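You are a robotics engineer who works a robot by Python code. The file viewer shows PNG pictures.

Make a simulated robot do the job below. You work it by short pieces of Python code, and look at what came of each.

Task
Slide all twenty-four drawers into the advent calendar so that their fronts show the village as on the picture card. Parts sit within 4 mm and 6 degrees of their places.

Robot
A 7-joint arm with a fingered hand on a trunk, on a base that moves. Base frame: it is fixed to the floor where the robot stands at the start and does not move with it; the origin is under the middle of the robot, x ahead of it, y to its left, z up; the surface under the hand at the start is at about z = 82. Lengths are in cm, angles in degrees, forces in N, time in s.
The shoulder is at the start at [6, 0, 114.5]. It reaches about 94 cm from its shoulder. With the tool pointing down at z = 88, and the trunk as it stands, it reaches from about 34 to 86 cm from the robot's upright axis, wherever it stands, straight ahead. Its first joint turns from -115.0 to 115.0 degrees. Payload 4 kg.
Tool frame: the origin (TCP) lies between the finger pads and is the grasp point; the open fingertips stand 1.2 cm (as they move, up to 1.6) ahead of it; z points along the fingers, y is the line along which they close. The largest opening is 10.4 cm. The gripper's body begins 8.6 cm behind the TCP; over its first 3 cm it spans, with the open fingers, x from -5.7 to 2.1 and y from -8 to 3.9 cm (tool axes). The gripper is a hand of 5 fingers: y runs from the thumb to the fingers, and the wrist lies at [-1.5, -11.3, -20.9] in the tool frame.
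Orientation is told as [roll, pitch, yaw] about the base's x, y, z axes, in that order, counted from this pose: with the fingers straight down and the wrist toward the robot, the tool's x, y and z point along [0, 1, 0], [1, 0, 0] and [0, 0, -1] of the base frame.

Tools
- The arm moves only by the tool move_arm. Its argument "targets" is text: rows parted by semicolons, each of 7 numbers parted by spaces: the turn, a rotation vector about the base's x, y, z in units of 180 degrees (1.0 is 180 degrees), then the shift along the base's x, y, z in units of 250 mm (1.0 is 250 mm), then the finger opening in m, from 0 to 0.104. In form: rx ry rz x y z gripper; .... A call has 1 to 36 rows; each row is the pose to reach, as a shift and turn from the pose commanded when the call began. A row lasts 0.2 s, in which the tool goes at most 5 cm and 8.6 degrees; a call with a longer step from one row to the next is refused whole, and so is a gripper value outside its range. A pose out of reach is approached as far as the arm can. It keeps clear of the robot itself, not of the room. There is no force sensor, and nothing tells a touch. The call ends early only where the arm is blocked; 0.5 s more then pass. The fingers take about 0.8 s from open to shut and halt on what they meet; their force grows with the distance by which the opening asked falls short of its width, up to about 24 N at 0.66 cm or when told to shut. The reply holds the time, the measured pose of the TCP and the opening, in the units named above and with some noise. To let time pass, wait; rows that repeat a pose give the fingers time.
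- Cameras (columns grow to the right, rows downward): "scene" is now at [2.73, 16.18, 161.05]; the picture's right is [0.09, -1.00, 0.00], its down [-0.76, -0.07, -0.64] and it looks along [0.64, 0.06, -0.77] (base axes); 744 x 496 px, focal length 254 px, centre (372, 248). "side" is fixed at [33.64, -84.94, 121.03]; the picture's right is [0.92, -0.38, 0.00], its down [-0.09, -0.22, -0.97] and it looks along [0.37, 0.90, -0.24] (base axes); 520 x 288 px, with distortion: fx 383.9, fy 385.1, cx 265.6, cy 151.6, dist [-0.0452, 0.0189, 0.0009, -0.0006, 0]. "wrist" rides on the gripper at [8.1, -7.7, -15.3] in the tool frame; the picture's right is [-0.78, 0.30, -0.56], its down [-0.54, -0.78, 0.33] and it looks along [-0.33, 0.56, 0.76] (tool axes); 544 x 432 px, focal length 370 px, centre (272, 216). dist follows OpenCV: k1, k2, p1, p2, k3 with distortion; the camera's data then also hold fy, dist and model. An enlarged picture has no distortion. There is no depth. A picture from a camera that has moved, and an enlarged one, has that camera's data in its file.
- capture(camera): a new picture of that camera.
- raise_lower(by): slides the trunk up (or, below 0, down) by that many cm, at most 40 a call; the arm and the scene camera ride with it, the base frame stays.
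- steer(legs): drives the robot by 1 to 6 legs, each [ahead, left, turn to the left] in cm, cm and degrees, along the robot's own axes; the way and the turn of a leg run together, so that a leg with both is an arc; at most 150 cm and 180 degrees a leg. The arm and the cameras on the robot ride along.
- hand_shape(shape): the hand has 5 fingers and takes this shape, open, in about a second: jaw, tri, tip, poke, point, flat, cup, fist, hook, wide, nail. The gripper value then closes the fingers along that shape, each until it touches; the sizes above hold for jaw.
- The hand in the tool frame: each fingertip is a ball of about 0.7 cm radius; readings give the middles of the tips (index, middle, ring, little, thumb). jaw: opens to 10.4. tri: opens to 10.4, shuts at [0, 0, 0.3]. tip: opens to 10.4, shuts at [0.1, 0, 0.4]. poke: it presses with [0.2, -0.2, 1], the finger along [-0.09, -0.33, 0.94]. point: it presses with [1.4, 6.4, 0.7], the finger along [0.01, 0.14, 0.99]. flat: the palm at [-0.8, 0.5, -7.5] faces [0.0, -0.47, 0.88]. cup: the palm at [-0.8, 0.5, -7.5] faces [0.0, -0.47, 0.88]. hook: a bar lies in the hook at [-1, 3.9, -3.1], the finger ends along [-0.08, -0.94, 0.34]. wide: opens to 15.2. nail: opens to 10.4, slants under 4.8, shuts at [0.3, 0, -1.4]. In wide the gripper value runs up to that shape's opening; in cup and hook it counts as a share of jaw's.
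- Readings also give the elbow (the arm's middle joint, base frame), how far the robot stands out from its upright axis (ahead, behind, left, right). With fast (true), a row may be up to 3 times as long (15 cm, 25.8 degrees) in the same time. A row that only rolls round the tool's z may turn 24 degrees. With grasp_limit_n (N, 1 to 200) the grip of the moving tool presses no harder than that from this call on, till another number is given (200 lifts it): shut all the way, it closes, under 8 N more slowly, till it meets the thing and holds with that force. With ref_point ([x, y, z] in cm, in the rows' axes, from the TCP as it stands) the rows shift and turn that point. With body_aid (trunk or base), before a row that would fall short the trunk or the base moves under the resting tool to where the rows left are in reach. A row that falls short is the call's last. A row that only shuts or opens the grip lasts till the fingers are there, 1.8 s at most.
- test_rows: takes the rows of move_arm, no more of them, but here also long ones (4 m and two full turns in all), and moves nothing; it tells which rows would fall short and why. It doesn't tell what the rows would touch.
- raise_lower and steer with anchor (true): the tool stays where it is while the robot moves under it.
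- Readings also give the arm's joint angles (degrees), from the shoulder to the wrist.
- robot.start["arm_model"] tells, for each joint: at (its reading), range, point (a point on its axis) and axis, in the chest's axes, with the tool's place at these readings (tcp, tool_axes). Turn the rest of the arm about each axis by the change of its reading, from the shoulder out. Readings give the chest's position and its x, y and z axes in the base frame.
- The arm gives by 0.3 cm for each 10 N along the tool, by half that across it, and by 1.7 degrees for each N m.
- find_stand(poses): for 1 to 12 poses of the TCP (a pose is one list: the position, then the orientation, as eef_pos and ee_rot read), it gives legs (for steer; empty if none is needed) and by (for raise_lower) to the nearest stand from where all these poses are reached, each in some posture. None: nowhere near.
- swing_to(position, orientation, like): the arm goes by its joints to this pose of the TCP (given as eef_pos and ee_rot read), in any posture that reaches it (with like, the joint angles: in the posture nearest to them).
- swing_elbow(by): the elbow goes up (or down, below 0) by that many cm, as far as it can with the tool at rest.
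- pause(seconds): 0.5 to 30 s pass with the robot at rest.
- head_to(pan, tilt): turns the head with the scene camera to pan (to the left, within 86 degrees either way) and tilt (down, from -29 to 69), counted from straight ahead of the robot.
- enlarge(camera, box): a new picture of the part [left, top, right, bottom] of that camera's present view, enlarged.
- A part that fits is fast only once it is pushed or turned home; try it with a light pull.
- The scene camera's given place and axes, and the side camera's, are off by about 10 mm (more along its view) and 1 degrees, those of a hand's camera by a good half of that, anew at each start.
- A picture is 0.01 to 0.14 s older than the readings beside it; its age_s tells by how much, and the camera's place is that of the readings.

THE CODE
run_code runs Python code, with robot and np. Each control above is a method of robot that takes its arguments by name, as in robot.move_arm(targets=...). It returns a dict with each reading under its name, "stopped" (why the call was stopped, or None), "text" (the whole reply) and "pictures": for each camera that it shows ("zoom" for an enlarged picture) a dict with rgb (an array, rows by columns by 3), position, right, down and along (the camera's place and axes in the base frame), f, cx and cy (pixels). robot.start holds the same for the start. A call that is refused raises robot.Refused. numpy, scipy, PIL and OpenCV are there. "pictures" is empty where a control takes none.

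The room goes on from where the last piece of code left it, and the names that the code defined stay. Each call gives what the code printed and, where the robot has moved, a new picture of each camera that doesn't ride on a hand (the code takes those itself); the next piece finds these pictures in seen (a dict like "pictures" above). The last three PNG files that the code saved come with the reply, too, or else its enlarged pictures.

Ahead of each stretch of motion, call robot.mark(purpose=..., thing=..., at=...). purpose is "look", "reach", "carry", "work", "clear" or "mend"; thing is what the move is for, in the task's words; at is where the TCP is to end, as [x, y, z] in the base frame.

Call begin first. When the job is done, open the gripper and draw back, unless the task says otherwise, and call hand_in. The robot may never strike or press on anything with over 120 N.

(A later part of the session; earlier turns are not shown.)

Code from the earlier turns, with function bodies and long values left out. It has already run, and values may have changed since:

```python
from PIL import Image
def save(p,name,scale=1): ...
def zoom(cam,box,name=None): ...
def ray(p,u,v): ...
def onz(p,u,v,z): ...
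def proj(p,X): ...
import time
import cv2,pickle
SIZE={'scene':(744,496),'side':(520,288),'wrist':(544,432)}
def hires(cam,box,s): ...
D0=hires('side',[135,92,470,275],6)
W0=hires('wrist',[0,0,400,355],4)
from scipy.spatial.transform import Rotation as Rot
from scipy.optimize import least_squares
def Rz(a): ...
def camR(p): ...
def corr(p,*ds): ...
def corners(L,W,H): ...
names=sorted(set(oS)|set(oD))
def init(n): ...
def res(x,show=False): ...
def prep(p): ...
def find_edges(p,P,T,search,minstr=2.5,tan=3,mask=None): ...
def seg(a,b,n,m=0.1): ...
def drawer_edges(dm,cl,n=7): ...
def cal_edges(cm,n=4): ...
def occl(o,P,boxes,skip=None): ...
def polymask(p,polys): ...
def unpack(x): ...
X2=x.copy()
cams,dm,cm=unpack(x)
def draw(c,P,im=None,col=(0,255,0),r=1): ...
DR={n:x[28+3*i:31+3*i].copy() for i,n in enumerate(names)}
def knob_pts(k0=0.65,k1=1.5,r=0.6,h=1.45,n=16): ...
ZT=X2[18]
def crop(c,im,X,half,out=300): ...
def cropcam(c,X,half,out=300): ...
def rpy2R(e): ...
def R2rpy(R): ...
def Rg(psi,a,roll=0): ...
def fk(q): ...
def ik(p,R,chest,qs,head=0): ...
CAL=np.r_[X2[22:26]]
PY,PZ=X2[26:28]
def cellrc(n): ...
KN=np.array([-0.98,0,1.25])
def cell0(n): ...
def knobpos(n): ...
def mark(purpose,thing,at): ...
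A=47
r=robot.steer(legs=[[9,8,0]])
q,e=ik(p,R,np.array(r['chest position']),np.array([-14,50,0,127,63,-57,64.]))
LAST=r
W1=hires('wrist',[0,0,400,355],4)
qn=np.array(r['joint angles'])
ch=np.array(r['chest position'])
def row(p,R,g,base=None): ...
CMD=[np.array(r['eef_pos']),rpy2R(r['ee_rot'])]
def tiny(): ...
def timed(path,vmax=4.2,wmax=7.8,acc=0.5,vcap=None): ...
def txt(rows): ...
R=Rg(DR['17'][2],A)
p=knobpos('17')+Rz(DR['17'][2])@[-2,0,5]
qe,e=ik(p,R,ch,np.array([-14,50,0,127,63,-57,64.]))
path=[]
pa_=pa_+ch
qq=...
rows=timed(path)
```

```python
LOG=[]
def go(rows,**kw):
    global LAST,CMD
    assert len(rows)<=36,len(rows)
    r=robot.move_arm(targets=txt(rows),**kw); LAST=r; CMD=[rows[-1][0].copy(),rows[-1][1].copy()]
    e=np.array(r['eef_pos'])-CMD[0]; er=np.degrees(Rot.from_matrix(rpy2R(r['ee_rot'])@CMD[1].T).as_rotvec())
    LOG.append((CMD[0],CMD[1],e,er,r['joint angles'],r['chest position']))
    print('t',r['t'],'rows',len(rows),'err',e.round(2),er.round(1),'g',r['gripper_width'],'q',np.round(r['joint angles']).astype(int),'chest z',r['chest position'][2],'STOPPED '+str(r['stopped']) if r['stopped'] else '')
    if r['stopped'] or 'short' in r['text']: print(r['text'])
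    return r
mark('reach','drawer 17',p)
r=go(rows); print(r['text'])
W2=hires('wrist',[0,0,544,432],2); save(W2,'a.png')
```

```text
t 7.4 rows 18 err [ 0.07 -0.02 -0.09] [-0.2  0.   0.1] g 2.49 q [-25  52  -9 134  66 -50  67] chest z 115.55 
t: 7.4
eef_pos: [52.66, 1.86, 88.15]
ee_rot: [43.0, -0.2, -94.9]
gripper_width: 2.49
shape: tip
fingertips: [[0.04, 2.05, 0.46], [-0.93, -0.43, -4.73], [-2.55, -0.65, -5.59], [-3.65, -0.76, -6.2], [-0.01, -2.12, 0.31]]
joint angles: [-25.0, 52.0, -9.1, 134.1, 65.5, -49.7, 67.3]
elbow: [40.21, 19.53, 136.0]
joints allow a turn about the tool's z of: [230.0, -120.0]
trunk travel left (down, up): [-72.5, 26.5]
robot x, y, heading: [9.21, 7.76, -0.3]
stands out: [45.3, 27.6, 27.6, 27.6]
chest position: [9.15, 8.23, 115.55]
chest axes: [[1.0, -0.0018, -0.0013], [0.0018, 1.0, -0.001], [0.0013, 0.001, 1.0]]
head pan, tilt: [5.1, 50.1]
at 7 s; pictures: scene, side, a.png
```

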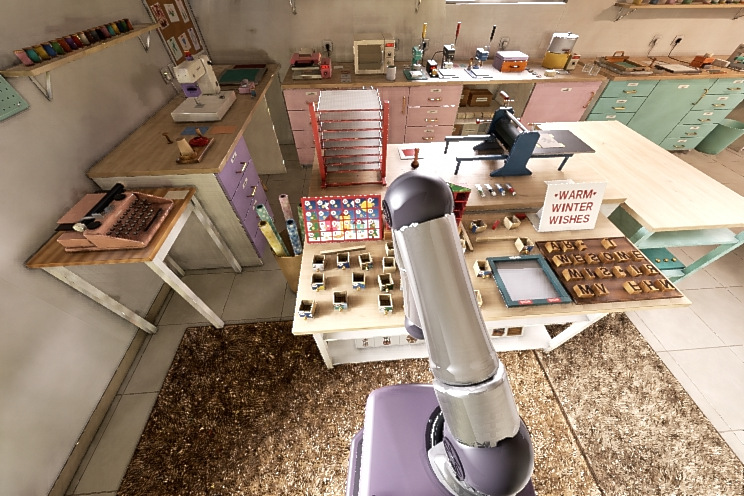

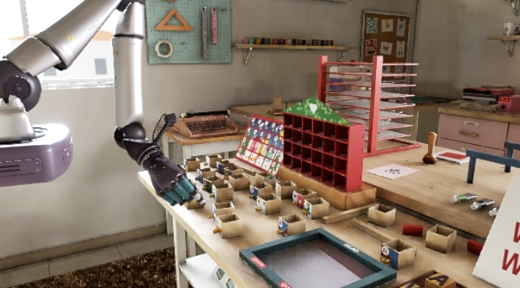

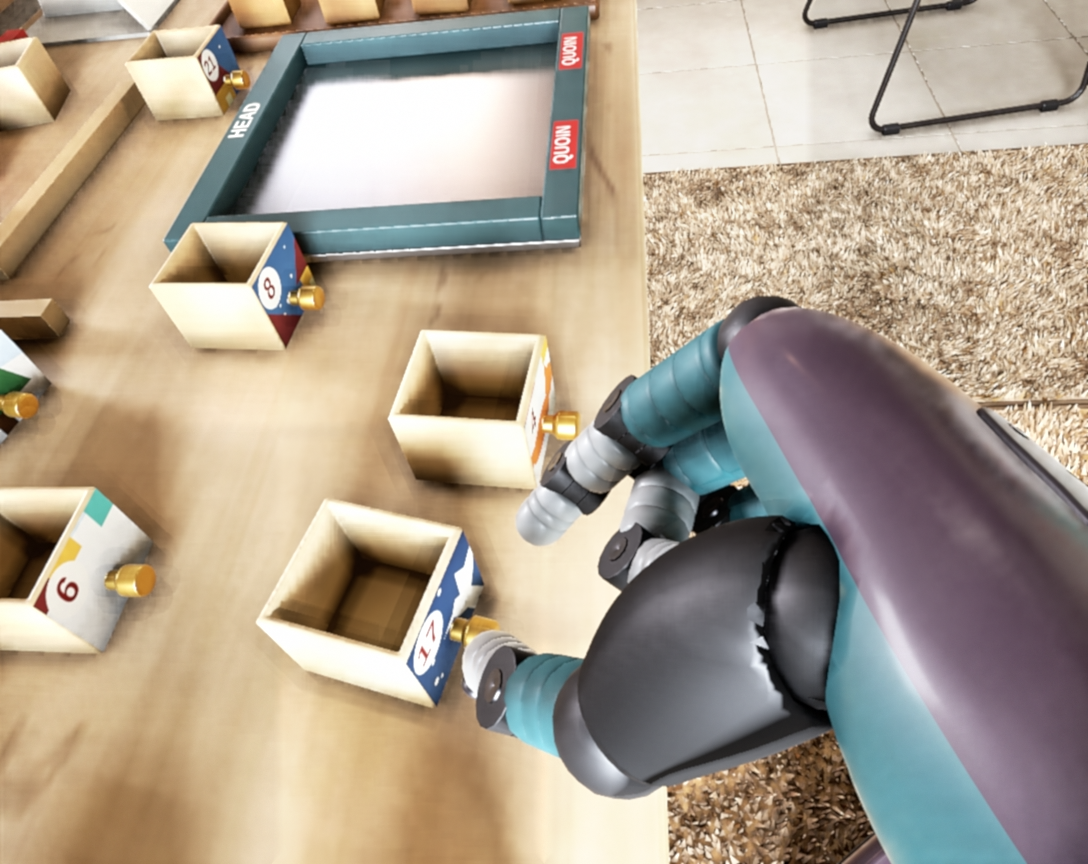

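```python
DM=np.array([4.782,4.353,3.724,0.283,0.308]); CM=np.array([PY,PZ,0.455,0.579]); ECAL=cal_edges(CM)
def wmask(p,polys):
    k=p['f']/369.6; return polymask(p,[[((u/2-272)*k+p['cx'],(v/2-216)*k+p['cy']) for u,v in q] for q in polys])
HAND=[[(500,520),(525,475),(600,400),(630,365),(715,312),(750,287),(800,295),(900,330),(1088,465),(1088,864),(885,864),(820,740),(640,808),(565,775),(472,735),(452,660),(470,600)]]
def dpose(n): return Rz(DR[n][2]),np.r_[DR[n][:2],ZT]
ON=set(names)
def boxes_(on=None): return {n:(*dpose(n),np.array([-0.1,-2.3,0]),np.array([4.8,2.3,3.85])) for n in (on or ON)}
def scene_edges(c,on=None,cal=True):
    B=boxes_(on); out=[]
    B['cal']=(Rz(CAL[3]),CAL[:3],np.array([0.3,-15,-13]),np.array([5,15,9]))
    for n in (on or ON):
        R,t=dpose(n); E=drawer_edges(DM,(c['position']-t)@R); P=E[:,:3]@R.T+t; g=~occl(c['position'],P,B,n)
        out.append(np.c_[P,E[:,3:]@R.T][g])
    if cal and (c['position']-CAL[:3])@Rz(CAL[3])[:,0]<-2: out.append(np.c_[ECAL[:,:3]@Rz(CAL[3]).T+CAL[:3],ECAL[:,3:]@Rz(CAL[3]).T])
    E=np.vstack(out); E=E[(E[:,:3]-c['position'])@c['along']>5]; uv=proj(c,E[:,:3]); h,w=c['rgb'].shape[:2]
    return E[(uv[:,0]>0)&(uv[:,0]<w)&(uv[:,1]>0)&(uv[:,1]<h)]
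def gradimg(c):
    if 'gx' not in c:
        g=cv2.GaussianBlur(prep(c),(0,0),1.0); c['gx']=cv2.Sobel(g,cv2.CV_32F,1,0)/8; c['gy']=cv2.Sobel(g,cv2.CV_32F,0,1)/8
def escore(c,P,T,shift=(0,0)):
    uv=proj(c,P); t=proj(c,P+0.05*T)-uv; t/=np.linalg.norm(t,axis=1,keepdims=True); uv=uv+shift
    h,w=c['gx'].shape[:2]; i=uv[:,1].astype(int).clip(0,h-1); j=uv[:,0].astype(int).clip(0,w-1)
    s=np.sqrt(np.linalg.norm(-c['gx'][i,j]*t[:,1:]+c['gy'][i,j]*t[:,:1],axis=1))
    if c.get('mask') is not None: s=np.where(c['mask'][i,j]>0,0.7,s)
    return s.mean()
def camfit(c,E,srs=(0.2,0.12,0.08,0.06),coarse=0.6,prior=(1,1)):
    prep(c); gradimg(c); d=np.zeros(6); dist=np.median(np.linalg.norm(E[:,:3]-c['position'],axis=1)); k=c['f']/dist
    if coarse:
        g=np.arange(-coarse,coarse+.01,0.06)*k; sc=np.array([[escore(c,E[:,:3],E[:,3:],(a,b)) for a in g] for b in g]); b,a=np.unravel_index(sc.argmax(),sc.shape)
        d[4]=-np.degrees(g[a]/c['f']); d[3]=np.degrees(g[b]/c['f'])
    for sr in srs:
        i,uv,nn,st=find_edges(corr(c,d),E[:,:3],E[:,3:],max(2,sr*k),mask=c.get('mask')); w=np.minimum(1,st/10)**.5
        s=least_squares(lambda d:np.r_[((proj(corr(c,d),E[i,:3])-uv)*nn).sum(1)*w,d[:3]/prior[0],d[3:]/prior[1]],d,loss='cauchy',f_scale=max(0.7,0.015*k)); d=s.x
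    return corr(c,d),d,np.median(abs(s.fun))/k,len(i),s.jac.T@s.jac
def objfit(cs,R,t,free,srs=(0.2,0.12,0.08,0.06),prior=None,edges=None,occ=None,d0=None,pivot=np.zeros(3),n=9):
    """fit a drawer pose; d=(dx,dy,dz,rx,ry,rz) in its own frame about pivot"""
    d=np.zeros(6) if d0 is None else np.array(d0,float); prior=np.array(prior if prior is not None else [1,1,1,10,10,10.])
    def pose(d):
        Q=Rot.from_rotvec(np.radians(d[3:])).as_matrix(); return R@Q,t+R@(d[:3]+pivot-Q@pivot)
    Es=[(edges or (lambda cl:drawer_edges(DM,cl,n)))((c['position']-t)@R) for c in cs]
    for sr in srs:
        Rr,tt=pose(d); ob=[]
        for c,E in zip(cs,Es):
            k=c['f']/np.linalg.norm(c['position']-tt); P=E[:,:3]@Rr.T+tt
            i,uv,nn,st=find_edges(c,P,E[:,3:]@Rr.T,max(2,sr*k),mask=c.get('mask'))
            g=~occl(c['position'],P[i],*occ) if occ else np.ones(len(i),bool)
            ob.append((c,E[i[g],:3],uv[g],nn[g],np.minimum(1,st[g]/10)**.5/max(0.7,0.015*k),k))
        def f(y):
            dd=d.copy(); dd[free]=y; Rr,tt=pose(dd)
            return np.r_[np.concatenate([((proj(c,Q@Rr.T+tt)-uv)*nn).sum(1)*w for c,Q,uv,nn,w,k in ob]),(dd/prior)[free]]
        s=least_squares(f,d[free],loss='cauchy',f_scale=1); d[free]=s.x
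    return (*pose(d),d,[len(o[1]) for o in ob],np.median(abs(s.fun)))
DR['15']=np.array([78.6,1.5,8.]); 
for it in range(2):
    R_,t_,d,nn,m=objfit(cams,*dpose('15'),[0,1,5],srs=(0.4,0.25,0.15,0.08),occ=(boxes_(),'15')); DR['15']=np.r_[t_[:2],DR['15'][2]+d[5]]; print(DR['15'],nn,m)
W1['mask']=wmask(W1,[[(545,400),(570,350),(770,290),(1088,500),(1088,864),(380,864),(560,650),(590,500)]]); W2['mask']=wmask(W2,HAND)
PIC=[]
for c in (W0,W1,W2):
    c1=corr(c,X2[12:18]); cc,d,m,n,H=camfit(c1,scene_edges(c1,cal=c is not W2),srs=(0.3,0.2,0.12,0.08,0.06)); print(d,m,n); PIC.append((c,cc,H))
E=scene_edges(cc,cal=False); Image.fromarray(draw(cc,E[:,:3])).save('a.png')
```

```text
[78.647  1.762 10.817] [49, 93, 89] 0.2923283175379862
[78.647  1.762 10.817] [49, 93, 89] 0.28995795238476785
[ 0.  0.  0. -0.  0.  0.] 0.011850605477265373 1293
[-0.102  0.048  0.074  0.109  0.129  0.15 ] 0.014093658123662475 887
[ 0.411 -0.015  0.029  0.002  0.095  0.028] 0.016387968389584683 339
at 7 s; pictures: a.png
```

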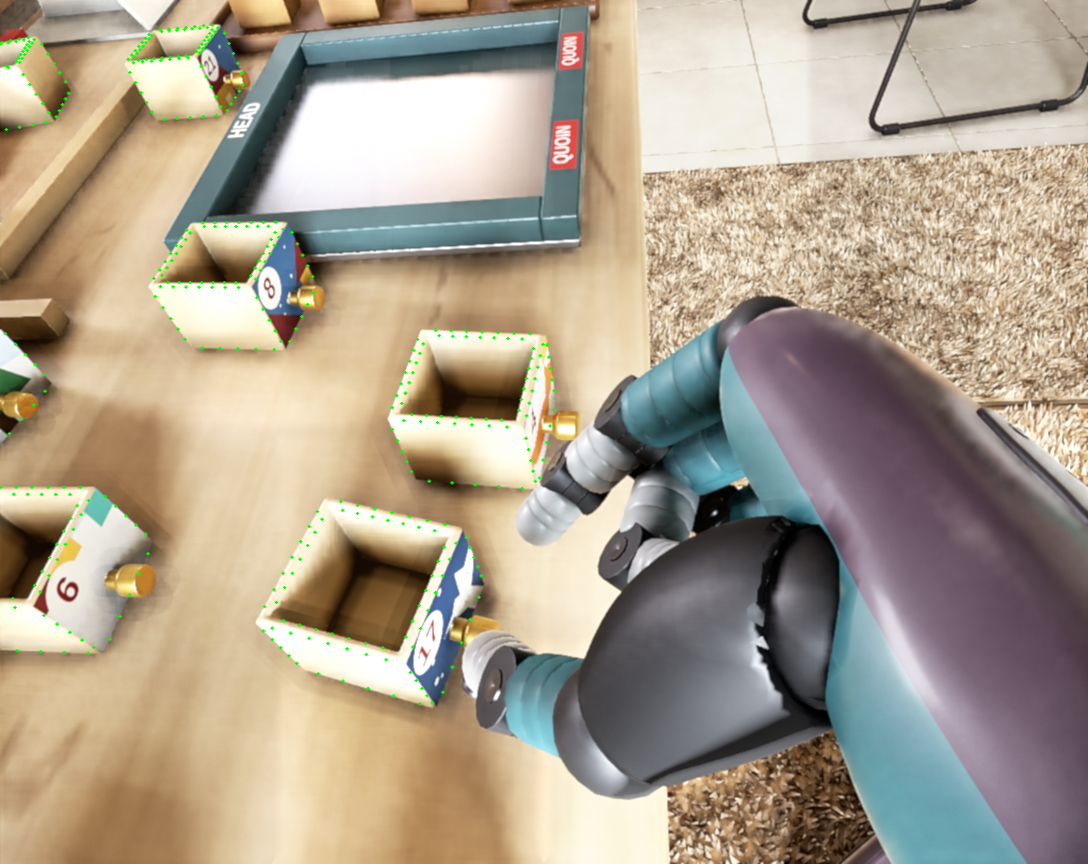

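```python
def tool(r=None):
    r=r or LAST; return np.array(r['eef_pos']),rpy2R(r['ee_rot'])
def tips(r=None):
    r=r or LAST; p,R=tool(r); return np.array(r['fingertips'])@R.T+p
SD=X2[6:12].copy(); WD=X2[12:18].copy()
def zoomat(cam,X,s,delta=None):
    base=robot.start['pictures']['side'] if cam=='side' else CUR[cam]
    W,H=SIZE[cam]; u,v=proj(base,X)[0]; l=float(np.clip(u-W/s/2,0,W-W/s)); t=float(np.clip(v-H/s/2,0,H-H/s))
    p=robot.enlarge(camera=cam,box=[l,t,l+W/s,t+H/s])['pictures']['zoom']; p['cam']=cam
    return p if delta is None else corr(p,delta)
CUR={'wrist':robot.capture(camera='wrist')['pictures']['wrist']}
T=tips(); sd=zoomat('side',T[0],6,SD); wr=zoomat('wrist',(T[0]+T[4])/2,4)
def ball(c,X,r=0.7,n=24):
    d=X-c['position']; d/=np.linalg.norm(d); a=np.cross(d,[0,0,1.]); a/=np.linalg.norm(a); b=np.cross(d,a); u=np.linspace(0,2*np.pi,n,endpoint=False)[:,None]
    return X+r*(np.cos(u)*a+np.sin(u)*b)
q=cropcam(sd,(T[0]+T[4])/2,4,864); i1=draw(q,np.vstack([ball(q,T[0]),ball(q,T[4])]),r=1.5)
q=corr(wr,WD); q=cropcam(q,(T[0]+T[4])/2,2.6,864); i2=draw(q,np.vstack([ball(q,T[0]),ball(q,T[4])]),r=1.5)
Image.fromarray(np.hstack([i1,i2])).save('a.png')
TIP0=(LAST,sd,wr)
```

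```text
at 7 s; pictures: a.png
```

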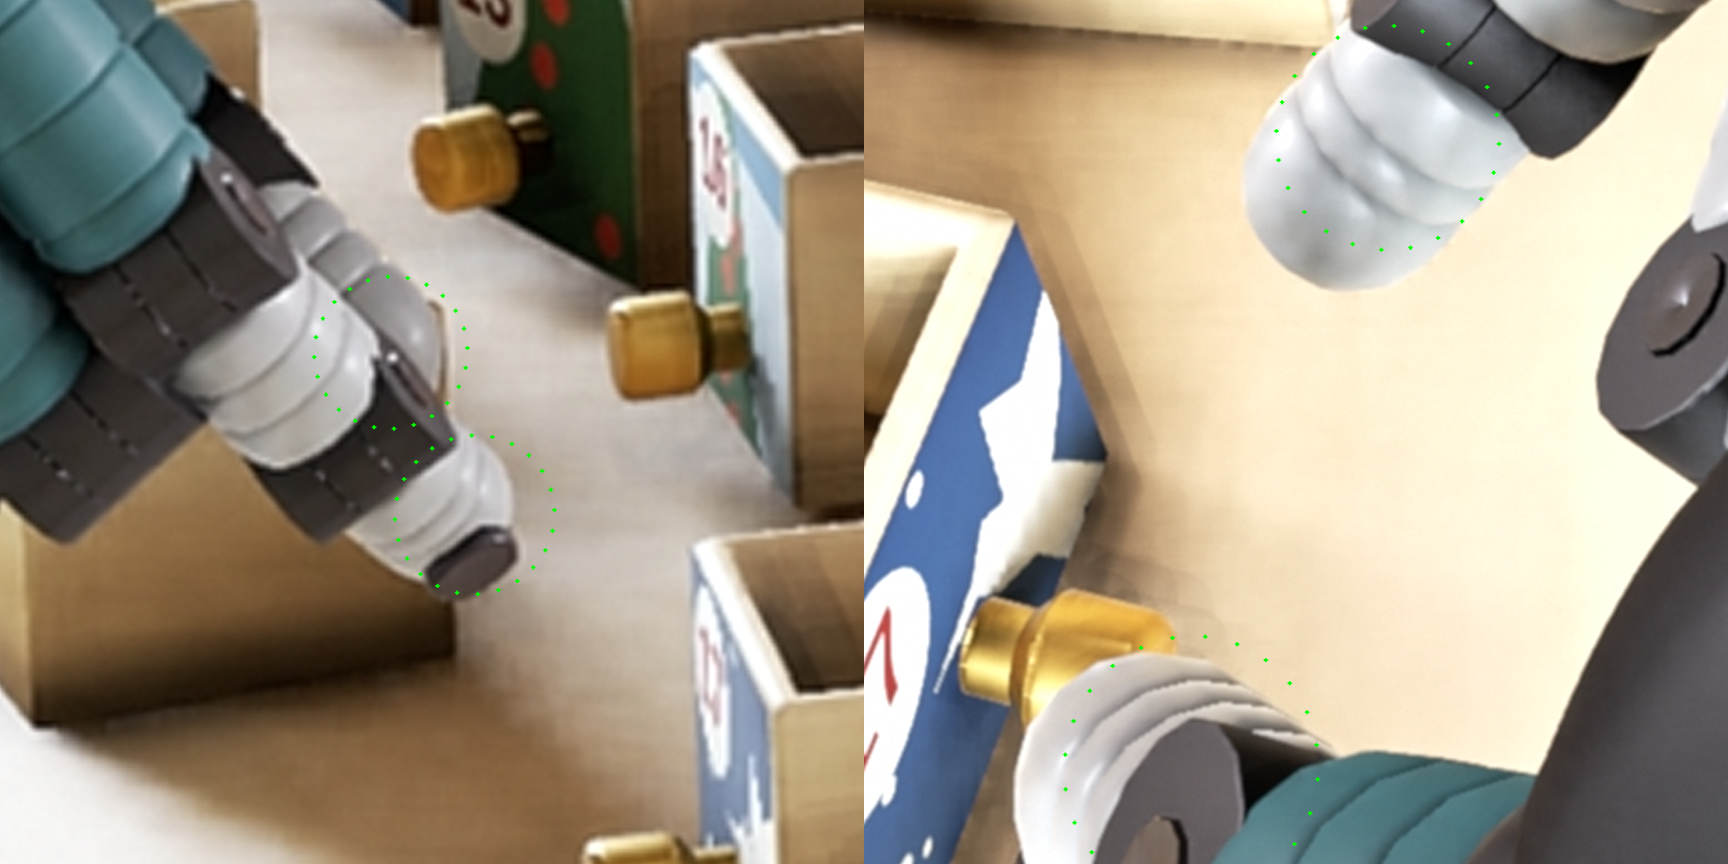

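```python
r_,sd,wr=TIP0; T=tips(r_)
qs=cropcam(sd,(T[0]+T[4])/2,4,864); qw=cropcam(corr(wr,X2[12:18]),(T[0]+T[4])/2,2.6,864)
qw=dict(wr,f=qw['f'],cx=qw['cx'],cy=qw['cy'])
TOBS=[('w',qw,T[0],(481,185),0.06),('w',qw,T[4],(276,783),0.08),('s',qs,T[0],(442,520),0.1),('s',qs,T[4],(370,347),0.12)]
MC=np.array([70,10,90.])
def Mapply(m,X): return (X-MC)@Rot.from_rotvec(np.radians(m[3:6])).as_matrix().T*(1+m[6]/100)+MC+m[:3]
def Minv(m,X): return (X-MC-m[:3])@Rot.from_rotvec(np.radians(m[3:6])).as_matrix()/(1+m[6]/100)+MC
def handeye(y,show=False):
    m,wd=y[:7],y[7:13]; Q=Rot.from_rotvec(np.radians(m[3:6])).as_matrix(); out=[]
    for c,cc,H in PIC:
        g=corr(c,wd); Rg_=camR(g); X=g['position']+Rg_@[-1.5,3,18.]
        Xm=Mapply(m,cc['position']+camR(cc)@[-1.5,3,18.])
        e=np.r_[Xm-X,np.degrees(Rot.from_matrix(Q@camR(cc)@Rg_.T).as_rotvec())]; out+=list(e/[.06,.06,.06,.12,.12,.12])
        if show: print(e)
    for k,c,X,uv,sg in TOBS:
        if k=='w': c=corr(c,wd)
        else: X=Minv(m,X)
        e=(proj(c,X)[0]-uv)*np.linalg.norm(X-c['position'])/c['f']; out+=list(e/sg)
        if show: print(k,e)
    return np.r_[out,wd/0.5,m[:3]/0.7,m[3:5]/0.03,m[5]/0.7,m[6]/0.7]
s=least_squares(handeye,np.r_[np.zeros(7),WD]); handeye(s.x,True); print(s.x); print(np.sqrt(np.diag(np.linalg.inv(s.jac.T@s.jac)))); tiny()
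HE=s.x.copy()
```

```text
[-0.042 -0.01   0.037  0.01   0.098  0.038]
[ 0.009  0.026 -0.065  0.025 -0.106 -0.057]
[ 0.016 -0.022 -0.001  0.011  0.049  0.001]
w [ 0.025 -0.096]
w [0.047 0.141]
s [0.024 0.007]
s [-0.077  0.114]
[ 0.297 -0.144  0.086  0.002 -0.    -0.048  0.292  0.287 -0.289  0.206  0.024  0.475 -0.035]
[0.052 0.075 0.067 0.029 0.029 0.155 0.204 0.042 0.048 0.088 0.085 0.094 0.14 ]
at 7 s; pictures: t.png
```

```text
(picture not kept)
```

```python
def applyM(m):
    global ZT,CAL,DM,PY,PZ,CM,ECAL,SIDE,PIC
    k=1+m[6]/100; Q=Rot.from_rotvec(np.radians(m[3:6])).as_matrix()
    for n in DR: DR[n]=np.r_[Mapply(m,np.r_[DR[n][:2],ZT])[:2],DR[n][2]+m[5]]
    ZT=Mapply(m,np.array([70,10,ZT]))[2]; CAL=np.r_[Mapply(m,CAL[:3]),CAL[3]+m[5]]; DM=DM*k; PY*=k; PZ*=k; CM=CM*k; ECAL=cal_edges(CM)
    def mv(c): return dict(c,position=Mapply(m,c['position']),right=Q@c['right'],down=Q@c['down'],along=Q@c['along'])
    SIDE=mv(SIDE); PIC=[(c,mv(cc),H) for c,cc,H in PIC]
SIDE={k:v for k,v in corr(D0,SD).items() if k in('position','right','down','along')}
applyM(HE[:7]); WD=HE[7:13].copy(); print(ZT,CAL,DM,CM)
def sidez(X,s=6): 
    p=zoomat('side',X,s); p.update(SIDE); return p
KN=np.array([-1.0,0,1.25]); TIPZ=np.array([0.02,0,0.4])
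def grasp_pose(n,a=None):
    R=Rg(DR[n][2],a or A); return knobpos(n)-R@TIPZ,R
c=corr(W2,WD); R_,t_,d,nn,m=objfit([c],*dpose('17'),[0,1,2,5]); print(d,nn,m)
from scipy.spatial.transform import Slerp
def line(a,b,n=20):
    S=Slerp([0,1],Rot.from_matrix([a[1],b[1]]))
    return [(a[0]+(b[0]-a[0])*u,S(u).as_matrix(),a[2]+(b[2]-a[2])*u) for u in np.linspace(0,1,n)]
def rebase(k=1.0):
    global CMD
    p,R=tool(); CMD=[CMD[0]+k*(p-CMD[0]),Rot.from_rotvec(k*Rot.from_matrix(R@CMD[1].T).as_rotvec()).as_matrix()@CMD[1]]
rebase(0.8)
p,R=grasp_pose('17'); mark('reach','drawer 17',p)
rows=timed(line((*CMD,2.6),(p,R,2.4)),vmax=2,acc=0.4)
r=go(rows)
def wpic(s=2,box=None):
    c=hires('wrist',box or [0,0,544,432],s); c['mask']=wmask(c,HAND); return c
def wz(box):
    c=robot.enlarge(camera='wrist',box=box)['pictures']['zoom']; c['cam']='wrist'; c['mask']=wmask(c,HAND); return c
c=wz([120,200,320,359]); sd=sidez(p)
Image.fromarray(np.hstack([c['rgb'],cropcam(sd,p,4,432)['rgb']])).save('a.png')
R_,t_,d,nn,m=objfit([corr(c,WD)],*dpose('17'),[0,1,2,5]); print(d,nn,m); print((tips()[[0,4]]-t_)@R_)
```

```text
82.05468036490414 [87.137  9.089 95.958  8.865] [4.796 4.366 3.735 0.284 0.309] [4.922 4.315 0.456 0.581]
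[-0.002  0.002 -0.027  0.     0.    -0.041] [74] 0.3168566261128922
t 8.8 rows 5 err [-0.26 -0.21  0.12] [-0.2  0.   0.1] g 2.39 q [-23  62  -9 127  62 -51  71] chest z 115.55 
[-0.033 -0.011  0.091  0.     0.    -0.02 ] [69] 0.3819415025004979
[[-1.215 -2.147  1.297]
 [-1.216  1.773  1.361]]
at 9 s; pictures: scene, side, a.png
```

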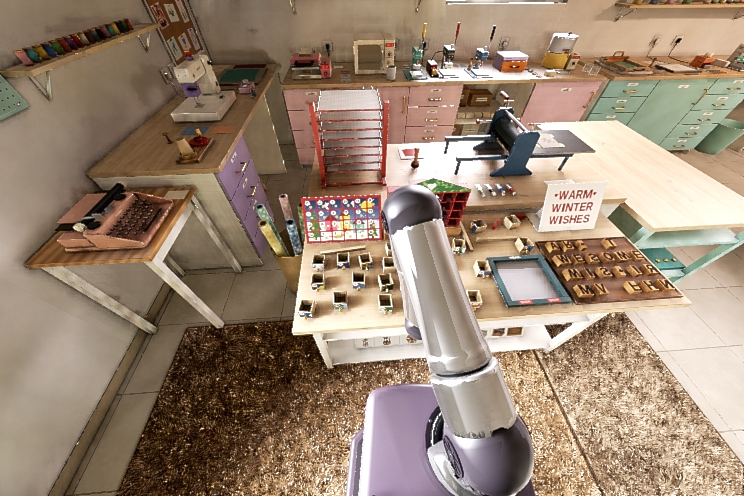

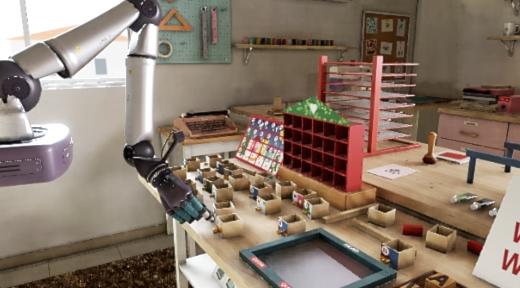

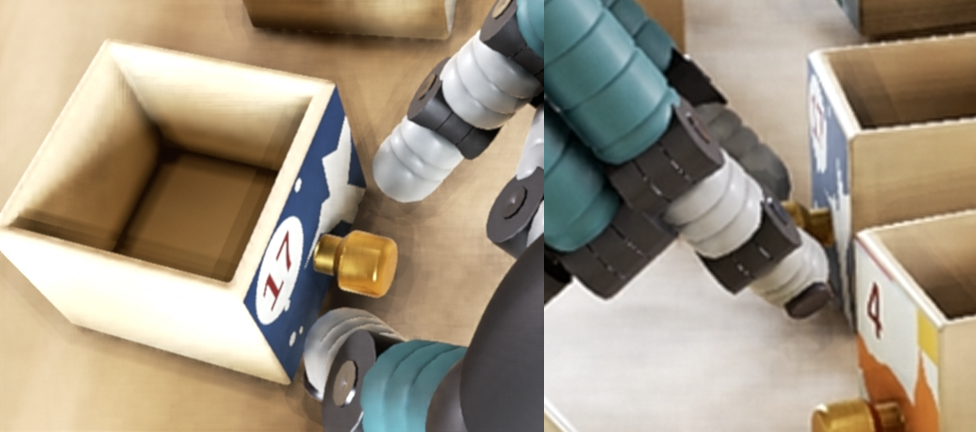

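```python
p0,R0_=tool(TIP0[0]); MNT=(R0_.T@(W2['position']-p0),R0_.T@camR(W2)); print(MNT)
for rr,cc_ in [(robot.start,W0)]:
    p0,R0_=tool(rr); print(R0_.T@(cc_['position']-p0),np.degrees(Rot.from_matrix((R0_.T@camR(cc_))@MNT[1].T).as_rotvec()))
def tool_of(c):
    R=camR(c)@MNT[1].T; return c['position']-R@MNT[0],R
print(tool_of(c)[0],LAST['eef_pos'],CMD[0])
r=robot.capture(camera='wrist'); print(tool_of(r['pictures']['wrist'])[0],r['taken']); print(LAST['text']); tiny()
```

```text
(array([  8.143,  -7.616, -15.319]), array([[-0.776, -0.534, -0.336],
       [ 0.295, -0.778,  0.554],
       [-0.557,  0.331,  0.762]]))
[  8.097  -7.607 -15.283] [-0.134 -0.073 -0.139]
[54.389  1.34  83.671] [54.27, 1.37, 83.7] [54.529  1.576 83.584]
[54.389  1.34  83.671] 
t: 8.8
eef_pos: [54.27, 1.37, 83.7]
ee_rot: [43.0, -0.2, -94.9]
gripper_width: 2.39
shape: tip
fingertips: [[0.02, 1.93, 0.38], [-0.93, -0.43, -4.73], [-2.55, -0.65, -5.59], [-3.65, -0.76, -6.2], [0.08, -1.99, 0.33]]
joint angles: [-22.9, 61.5, -8.7, 127.3, 62.4, -50.7, 71.0]
elbow: [43.13, 20.1, 131.4]
joints allow a turn about the tool's z of: [220.0, -100.0]
trunk travel left (down, up): [-72.5, 26.5]
robot x, y, heading: [9.21, 7.76, -0.3]
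stands out: [47.0, 27.6, 27.6, 27.6]
chest position: [9.17, 8.23, 115.55]
chest axes: [[1.0, -0.0018, -0.0014], [0.0018, 1.0, -0.001], [0.0014, 0.001, 1.0]]
head pan, tilt: [5.1, 50.1]
at 9 s; pictures: t.png
```

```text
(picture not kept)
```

```python
PAIRS=[(tool(TIP0[0]),W2),(tool(robot.start),W0),(tool(LAST),c)]
def upd_mnt():
    global MNT
    MNT=(np.mean([R.T@(c['position']-p) for (p,R),c in PAIRS],0),Rot.from_matrix([R.T@camR(c) for (p,R),c in PAIRS]).mean().as_matrix())
upd_mnt(); print(MNT[0])
p,R=grasp_pose('17'); now=(tool_of(c)[0]+tool()[0])/2; dlt=p-now; print(dlt)
mark('reach','drawer 17',p)
r=go([(CMD[0]+dlt,CMD[1],1.7),(CMD[0]+dlt,CMD[1],0)],grasp_limit_n=15); print(r['fingertips'])
def note_pair(c):
    PAIRS.append((tool(),{k:c[k] for k in('position','right','down','along')})); upd_mnt()
c=wz([110,200,330,375]); sd=sidez(p); note_pair(c); print(tool_of(c)[0]-p,tool()[0]-p)
Image.fromarray(np.hstack([c['rgb'],cropcam(sd,p,4,432)['rgb']])).save('a.png')
R_,t_,d,nn,m=objfit([corr(c,WD)],*dpose('17'),[0,1,2,3,4,5],srs=(0.3,0.2,0.12,0.08,0.06),pivot=KN); print(d,nn,m); print((tips()[[0,4]]-t_)@R_)
```

```text
[  8.138  -7.615 -15.274]
[ 0.213  0.205 -0.113]
t 10.5 rows 2 err [-0.19 -0.06  0.07] [-0.2  0.   0.1] g 0.73 q [-23  62  -9 127  63 -50  70] chest z 115.55 
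[[0.13, 0.89, 0.42], [-0.91, -0.44, -5.4], [-2.4, -0.78, -6.03], [-3.57, -0.8, -6.63], [-0.09, -1.08, 0.25]]
[ 0.127  0.128 -0.091] [ 0.021  0.144 -0.044]
[-0.123  0.182  0.152 -0.178 -0.829 -1.234] [40] 0.5216574668408298
[[-0.754 -0.921  1.112]
 [-1.078  1.042  1.089]]
at 10 s; pictures: scene, side, a.png
```

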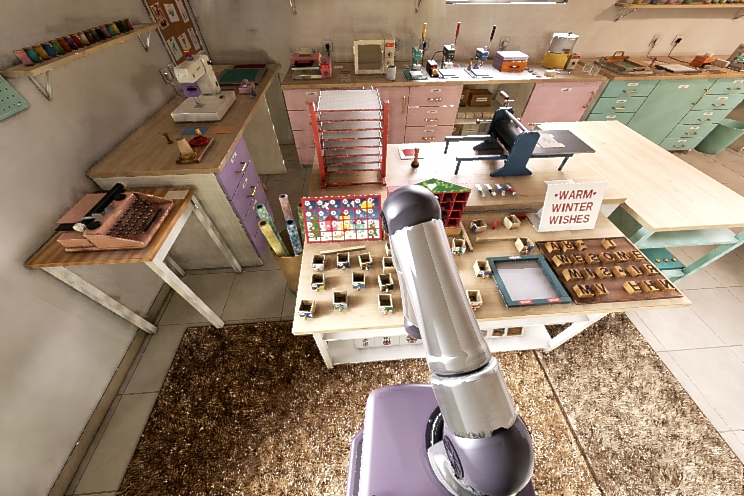

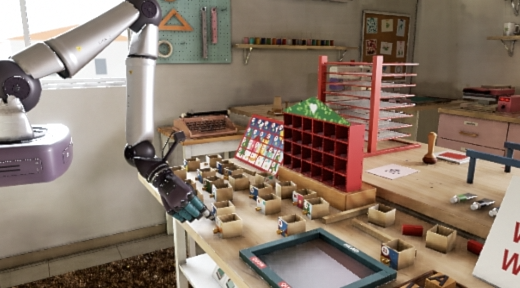

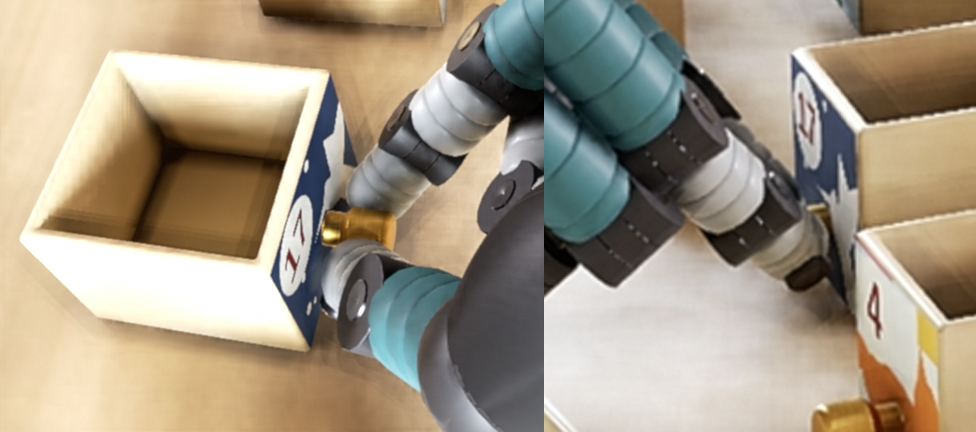

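```python
def search(cs,R,t,sig,pivot,N=1500,iters=5,seed=0,edges=None,occ=None):
    rng=np.random.default_rng(seed); sig=np.array(sig,float); mu=np.zeros(6); C=np.diag(sig**2)
    Es=[(edges or (lambda cl:drawer_edges(DM,cl,7)))((c['position']-t)@R) for c in cs]
    if occ: Es=[E[~occl(c['position'],E[:,:3]@R.T+t,*occ)] for c,E in zip(cs,Es)]
    best=None
    for it,bl in enumerate([0.14,0.1,0.07,0.05,0.035,0.025][:iters+1]):
        Dd=rng.multivariate_normal(mu,C,N); Q=Rot.from_rotvec(np.radians(Dd[:,3:])).as_matrix(); Rr=R@Q; tt=t+(Dd[:,:3]+pivot-Q@pivot)@R.T; sc=np.zeros(N)
        for c,E in zip(cs,Es):
            if len(E)<5: continue
            gradimg(c); k=c['f']/np.linalg.norm(c['position']-t)
            if 'or' not in c:
                an=np.arange(8)*np.pi/8; c['or']=[np.minimum(np.sqrt(np.linalg.norm(c['gx']*np.cos(a)+c['gy']*np.sin(a),axis=2)),3.0).astype(np.float32) for a in an]
                mean=np.mean(c['or'],0); c['or']=[o-0.8*mean for o in c['or']]
                if c.get('mask') is not None: c['or']=[np.where(c['mask']>0,0.1,o).astype(np.float32) for o in c['or']]
            O=np.array([cv2.GaussianBlur(o,(0,0),max(0.6,bl*k)) for o in c['or']])
            P=np.einsum('nij,mj->nmi',Rr,E[:,:3])+tt[:,None]; Tn=np.einsum('nij,mj->nmi',Rr,E[:,3:])
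            uv=proj(c,P.reshape(-1,3)); tv=proj(c,(P+0.05*Tn).reshape(-1,3))-uv; b=np.round((np.arctan2(tv[:,0],-tv[:,1])%np.pi)/(np.pi/8)).astype(int)%8
            h,w=O.shape[1:]; sc+=O[b,uv[:,1].astype(int).clip(0,h-1),uv[:,0].astype(int).clip(0,w-1)].reshape(N,-1).mean(1)
        top=np.argsort(-sc)[:N//25]; mu=Dd[top].mean(0); C=np.cov(Dd[top].T)*1.3+np.diag((sig*0.03)**2); best=Dd[top[0]]
    return best,sc[top[0]]
def fitdrawer(cs,R,t,sig=(.2,.2,.2,5,5,6),pivot=KN,occ=None,edges=None,free=[0,1,2,3,4,5],prior=None):
    d0,sc=search(cs,R,t,sig,pivot,occ=occ,edges=edges)
    return objfit(cs,R,t,free,srs=(0.12,0.08,0.06),d0=d0*np.isin(np.arange(6),free),pivot=pivot,occ=occ,edges=edges,prior=prior)
def show(cs,R,t,extra=None,half=5,out=432):
    ims=[]
    for c in cs:
        q=cropcam(c,t+R@[2,0,1.8],half,out); im=draw(q,drawer_edges(DM,(c['position']-t)@R)[:,:3]@R.T+t,r=1)
        if extra is not None: im=draw(q,extra,im,col=(0,255,255),r=1)
        ims.append(im)
    return np.hstack(ims)
t0=time.time(); cw=corr(c,WD)
for cs in ([cw],[cw,sd]):
    R_,t_,d,nn,m=fitdrawer(cs,*dpose('17'),occ=(boxes_(),'17')); print(d,nn,m,time.time()-t0); print((tips()[[0,4]]-t_)@R_)
Image.fromarray(show([cw,sd],R_,t_,knob_pts(.55,1.42,.55,1.25)@R_.T+t_,out=600)).save('a.png')
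```

```text
[ 0.151  0.1   -0.822  7.767  6.709  6.582] [59] 0.8508809027493184 0.6661310195922852
[[-1.239 -0.707  2.181]
 [-1.274  1.257  1.862]]
[ 0.053  0.205 -0.046  0.036 -0.383  5.851] [67, 83] 0.4635674700761583 1.5302765369415283
[[-1.044 -0.949  1.316]
 [-1.124  1.038  1.284]]
at 10 s; pictures: a.png
```

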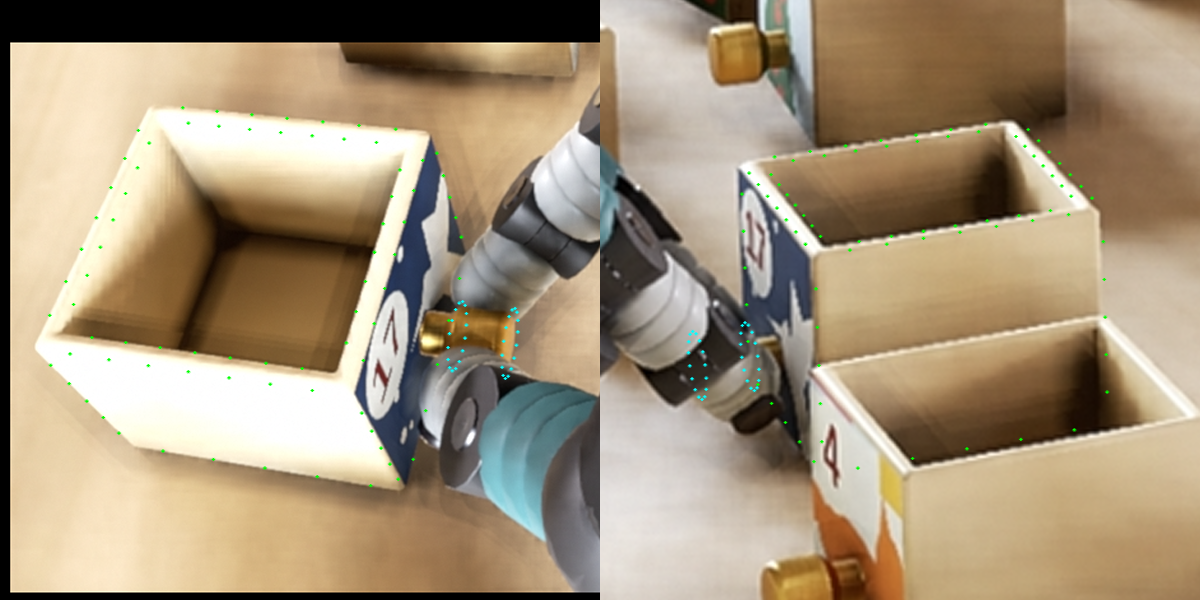

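```python
def smooth(u): u=np.clip(u,0,1); return u*u*(3-2*u)
def bez(pts,Ra,Rb,ga,gb,n=80,ru=(0.15,0.9),gu=(0,1)):
    from scipy.special import comb
    pts=np.array(pts); k=len(pts)-1; S=Slerp([0,1],Rot.from_matrix([Ra,Rb])); out=[]
    for u in np.linspace(0,1,n):
        w=np.array([comb(k,i)*u**i*(1-u)**(k-i) for i in range(k+1)])
        out.append((w@pts,S(smooth((u-ru[0])/(ru[1]-ru[0]))).as_matrix(),ga+(gb-ga)*np.clip((u-gu[0])/(gu[1]-gu[0]),0,1)))
    return out
def cell0(n):
    j,i=cellrc(n); return CAL[:3]+Rz(CAL[3])@[0,-(i-2.5)*PY,(j-1.5)*PZ-DM[2]/2]
def inhand(Rd,td,tl):
    p,R=tl; return R.T@Rd,R.T@(td-p)
def tool_for(Rd,td,ih):
    R=Rd@ih[0].T; return td-R@ih[1],R
IH=inhand(R_,t_,tool_of(c)); IH17_0=IH
RC=Rz(CAL[3]); FW=RC[:,0]; UP=np.array([0,0,1.])
CMD=list(tool_of(c))
p1,R1=tool_for(RC,cell0(17)-FW*(DM[0]+1.2),IH); p0=CMD[0]
path=bez([p0,p0+UP*9,p1-FW*10+UP*1,p1],CMD[1],R1,0,0)
rows=timed(path,acc=0.35); print(robot.test_rows(targets=txt(rows))['text'][:60])
mark('carry','drawer 17',p1); r=go(rows); ON.discard('17'); print(r['fingertips'][0],r['fingertips'][4])
c=wpic(2); note_pair(c); tl=tool_of(c); print(tl[0]-p1)
Rd,td=tl[1]@IH[0],tl[0]+tl[1]@IH[1]; sd=sidez(td+FW*3)
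cw=corr(c,WD); save(dict(rgb=draw(cw,ECAL[:,:3]@RC.T+CAL[:3],draw(cw,drawer_edges(DM,(cw['position']-td)@Rd)[:,:3]@Rd.T+td))),'a.png')
save(dict(rgb=draw(sd,ECAL[:,:3]@RC.T+CAL[:3],draw(sd,drawer_edges(DM,(sd['position']-td)@Rd)[:,:3]@Rd.T+td,r=.6),r=.6)),'b.png',2)
```

```text
every row is in reach
fingertips at the last pose, as now be
t 13.8 rows 12 err [0.01 0.24 0.18] [ 0.5 -0.  -0.1] g 0.7 q [-23  45  -4  87 108 -48  -5] chest z 115.53 
[0.09, 0.78, 0.43] [-0.09, -1.08, 0.25]
[0.038 0.076 0.165]
at 14 s; pictures: scene, side, a.png, b.png
```

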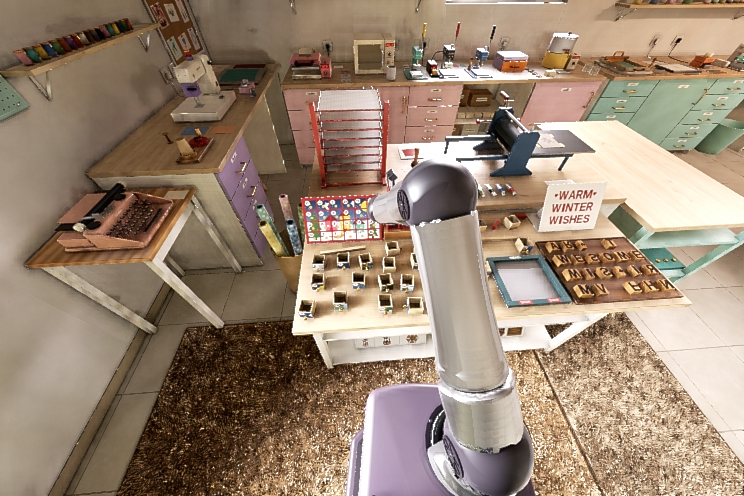

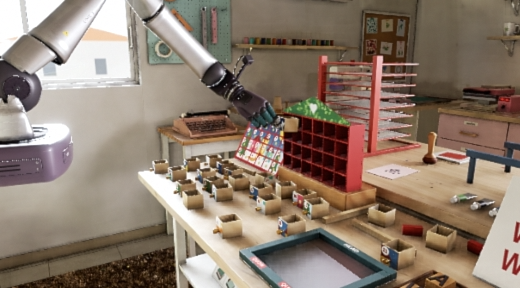

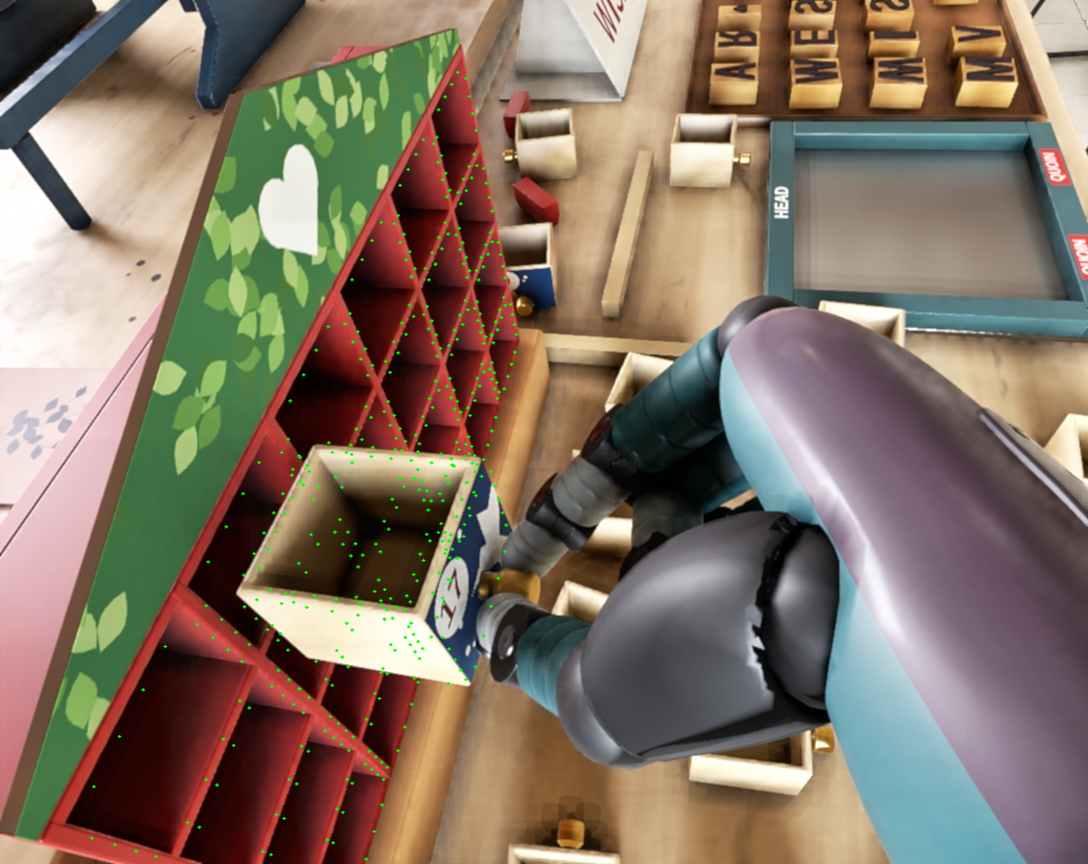

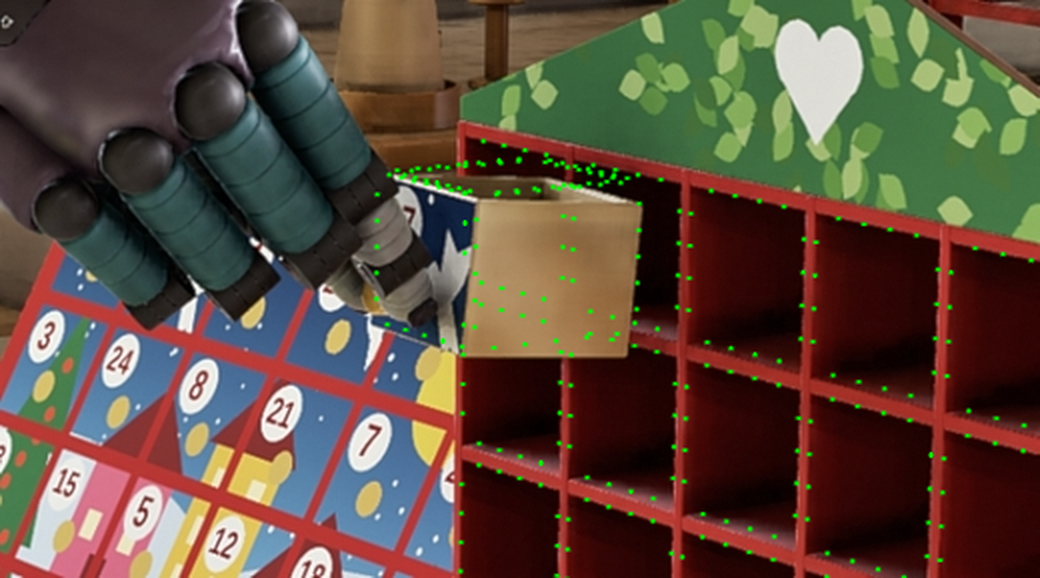

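```python
def held_box(Rd,td,m=0.35): return {'h':(Rd,td,np.array([-m,-DM[1]/2-m,-m]),np.array([DM[0]+m,DM[1]/2+m,DM[2]+m]))}
FILLED={}
def cal_world(c,Rd=None,td=None,near=None,rad=14):
    E=cal_edges(CM,6); P=E[:,:3]@RC.T+CAL[:3]; T=E[:,3:]@RC.T; g=np.ones(len(P),bool)
    if Rd is not None: g&=~occl(c['position'],P,held_box(Rd,td))
    if near is not None: g&=np.linalg.norm(P-near,axis=1)<rad
    uv=proj(c,P); h,w=c['rgb'].shape[:2]; g&=(uv[:,0]>5)&(uv[:,0]<w-5)&(uv[:,1]>5)&(uv[:,1]<h-5)
    return np.c_[P,T][g]
def rel(Rd,td,n):
    """rear-face centre relative to the cell mouth centre, and the angles"""
    rear=td+Rd@[DM[0],0,DM[2]/2]; e=(rear-cell0(n)-[0,0,DM[2]/2])@RC
    return e,np.degrees(Rot.from_matrix(RC.T@Rd).as_rotvec())
Rd2,td2,d,nn,m=fitdrawer([cw,sd],Rd,td); print(d,nn,m,rel(Rd2,td2,17))
E=cal_world(cw,Rd2,td2,cell0(17)); cw2,dd,m,n,H=camfit(cw,E,coarse=0,prior=(0.1,0.15)); print('wrist',dd,m,n)
E2=cal_world(sd,Rd2,td2); E2=E2[(E2[:,:3]-CAL[:3])@RC[:,1]<10]; sd2,dd,m,n,H=camfit(sd,E2,coarse=0,prior=(0.01,0.1)); print('side',dd,m,n)
for cs in([cw2,sd2],[cw2],[sd2]):
    Rd3,td3,d,nn,m=objfit(cs,Rd2,td2,[0,1,2,3,4,5],srs=(0.15,0.1,0.06),pivot=KN); print(d,nn,m,rel(Rd3,td3,17))
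    if len(cs)==2: RD,TD=Rd3,td3
Image.fromarray(show([cw2,sd2],RD,TD,E[:,:3],out=700,half=6)).save('a.png'); print((tips()[[0,4]]-TD)@RD)
```

```text
[ 0.007 -0.05   0.009  0.666  6.219 -1.638] [72, 96] 0.8577825057939541 (array([-1.114, -0.166, -0.458]), array([ 1.004,  6.212, -1.775]))
wrist [ 0.138  0.266  0.175  0.14  -0.266  0.335] 0.01551612366453126 160
side [-0.     0.     0.001 -0.008  0.007 -0.064] 0.01645392582586435 152
[ 0.067  0.032 -0.002  0.318 -0.935  0.06 ] [58, 96] 0.9305744808286207 (array([-1.048, -0.135, -0.371]), array([ 1.31 ,  5.271, -1.741]))
[ 0.076  0.029  0.036 -0.086 -1.43   0.009] [59] 0.5309598646722837 (array([-1.035, -0.14 , -0.285]), array([ 0.896,  4.783, -1.773]))
[-0.924 -1.428  0.203  0.352 -0.692  1.74 ] [97] 0.5748272851795554 (array([-2.054, -1.399, -0.105]), array([ 1.438,  5.498, -0.062]))
[[-1.005 -0.666  1.257]
 [-1.124  1.207  1.225]]
at 14 s; pictures: a.png
```

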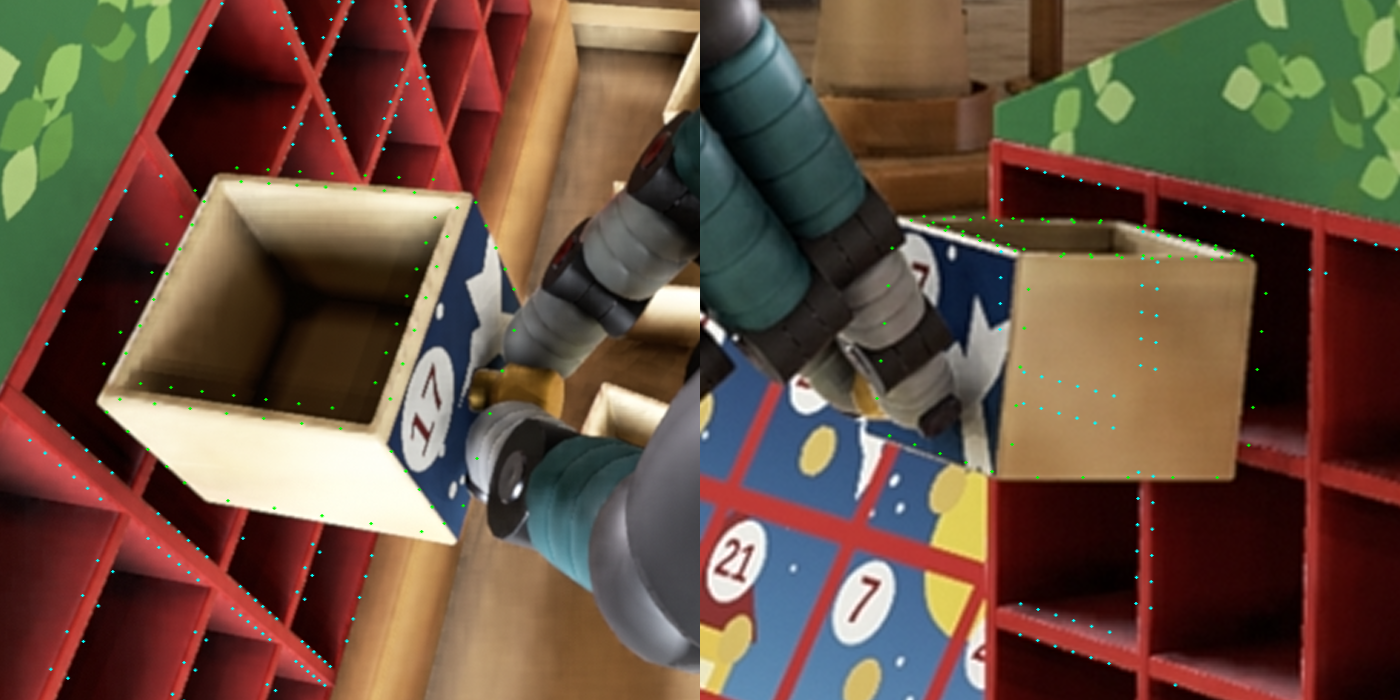

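```python
c4=hires('wrist',[60,130,290,400],4); c4['mask']=wmask(c4,HAND); cw4=corr(c4,WD)
save(c4,'a.png')
sdn=sidez(td+FW*3)
print(LAST['t'],abs(sdn['rgb'].astype(int)-sd['rgb']).mean())
```

```text
13.8 0.7929686806849436
at 14 s; pictures: a.png
```

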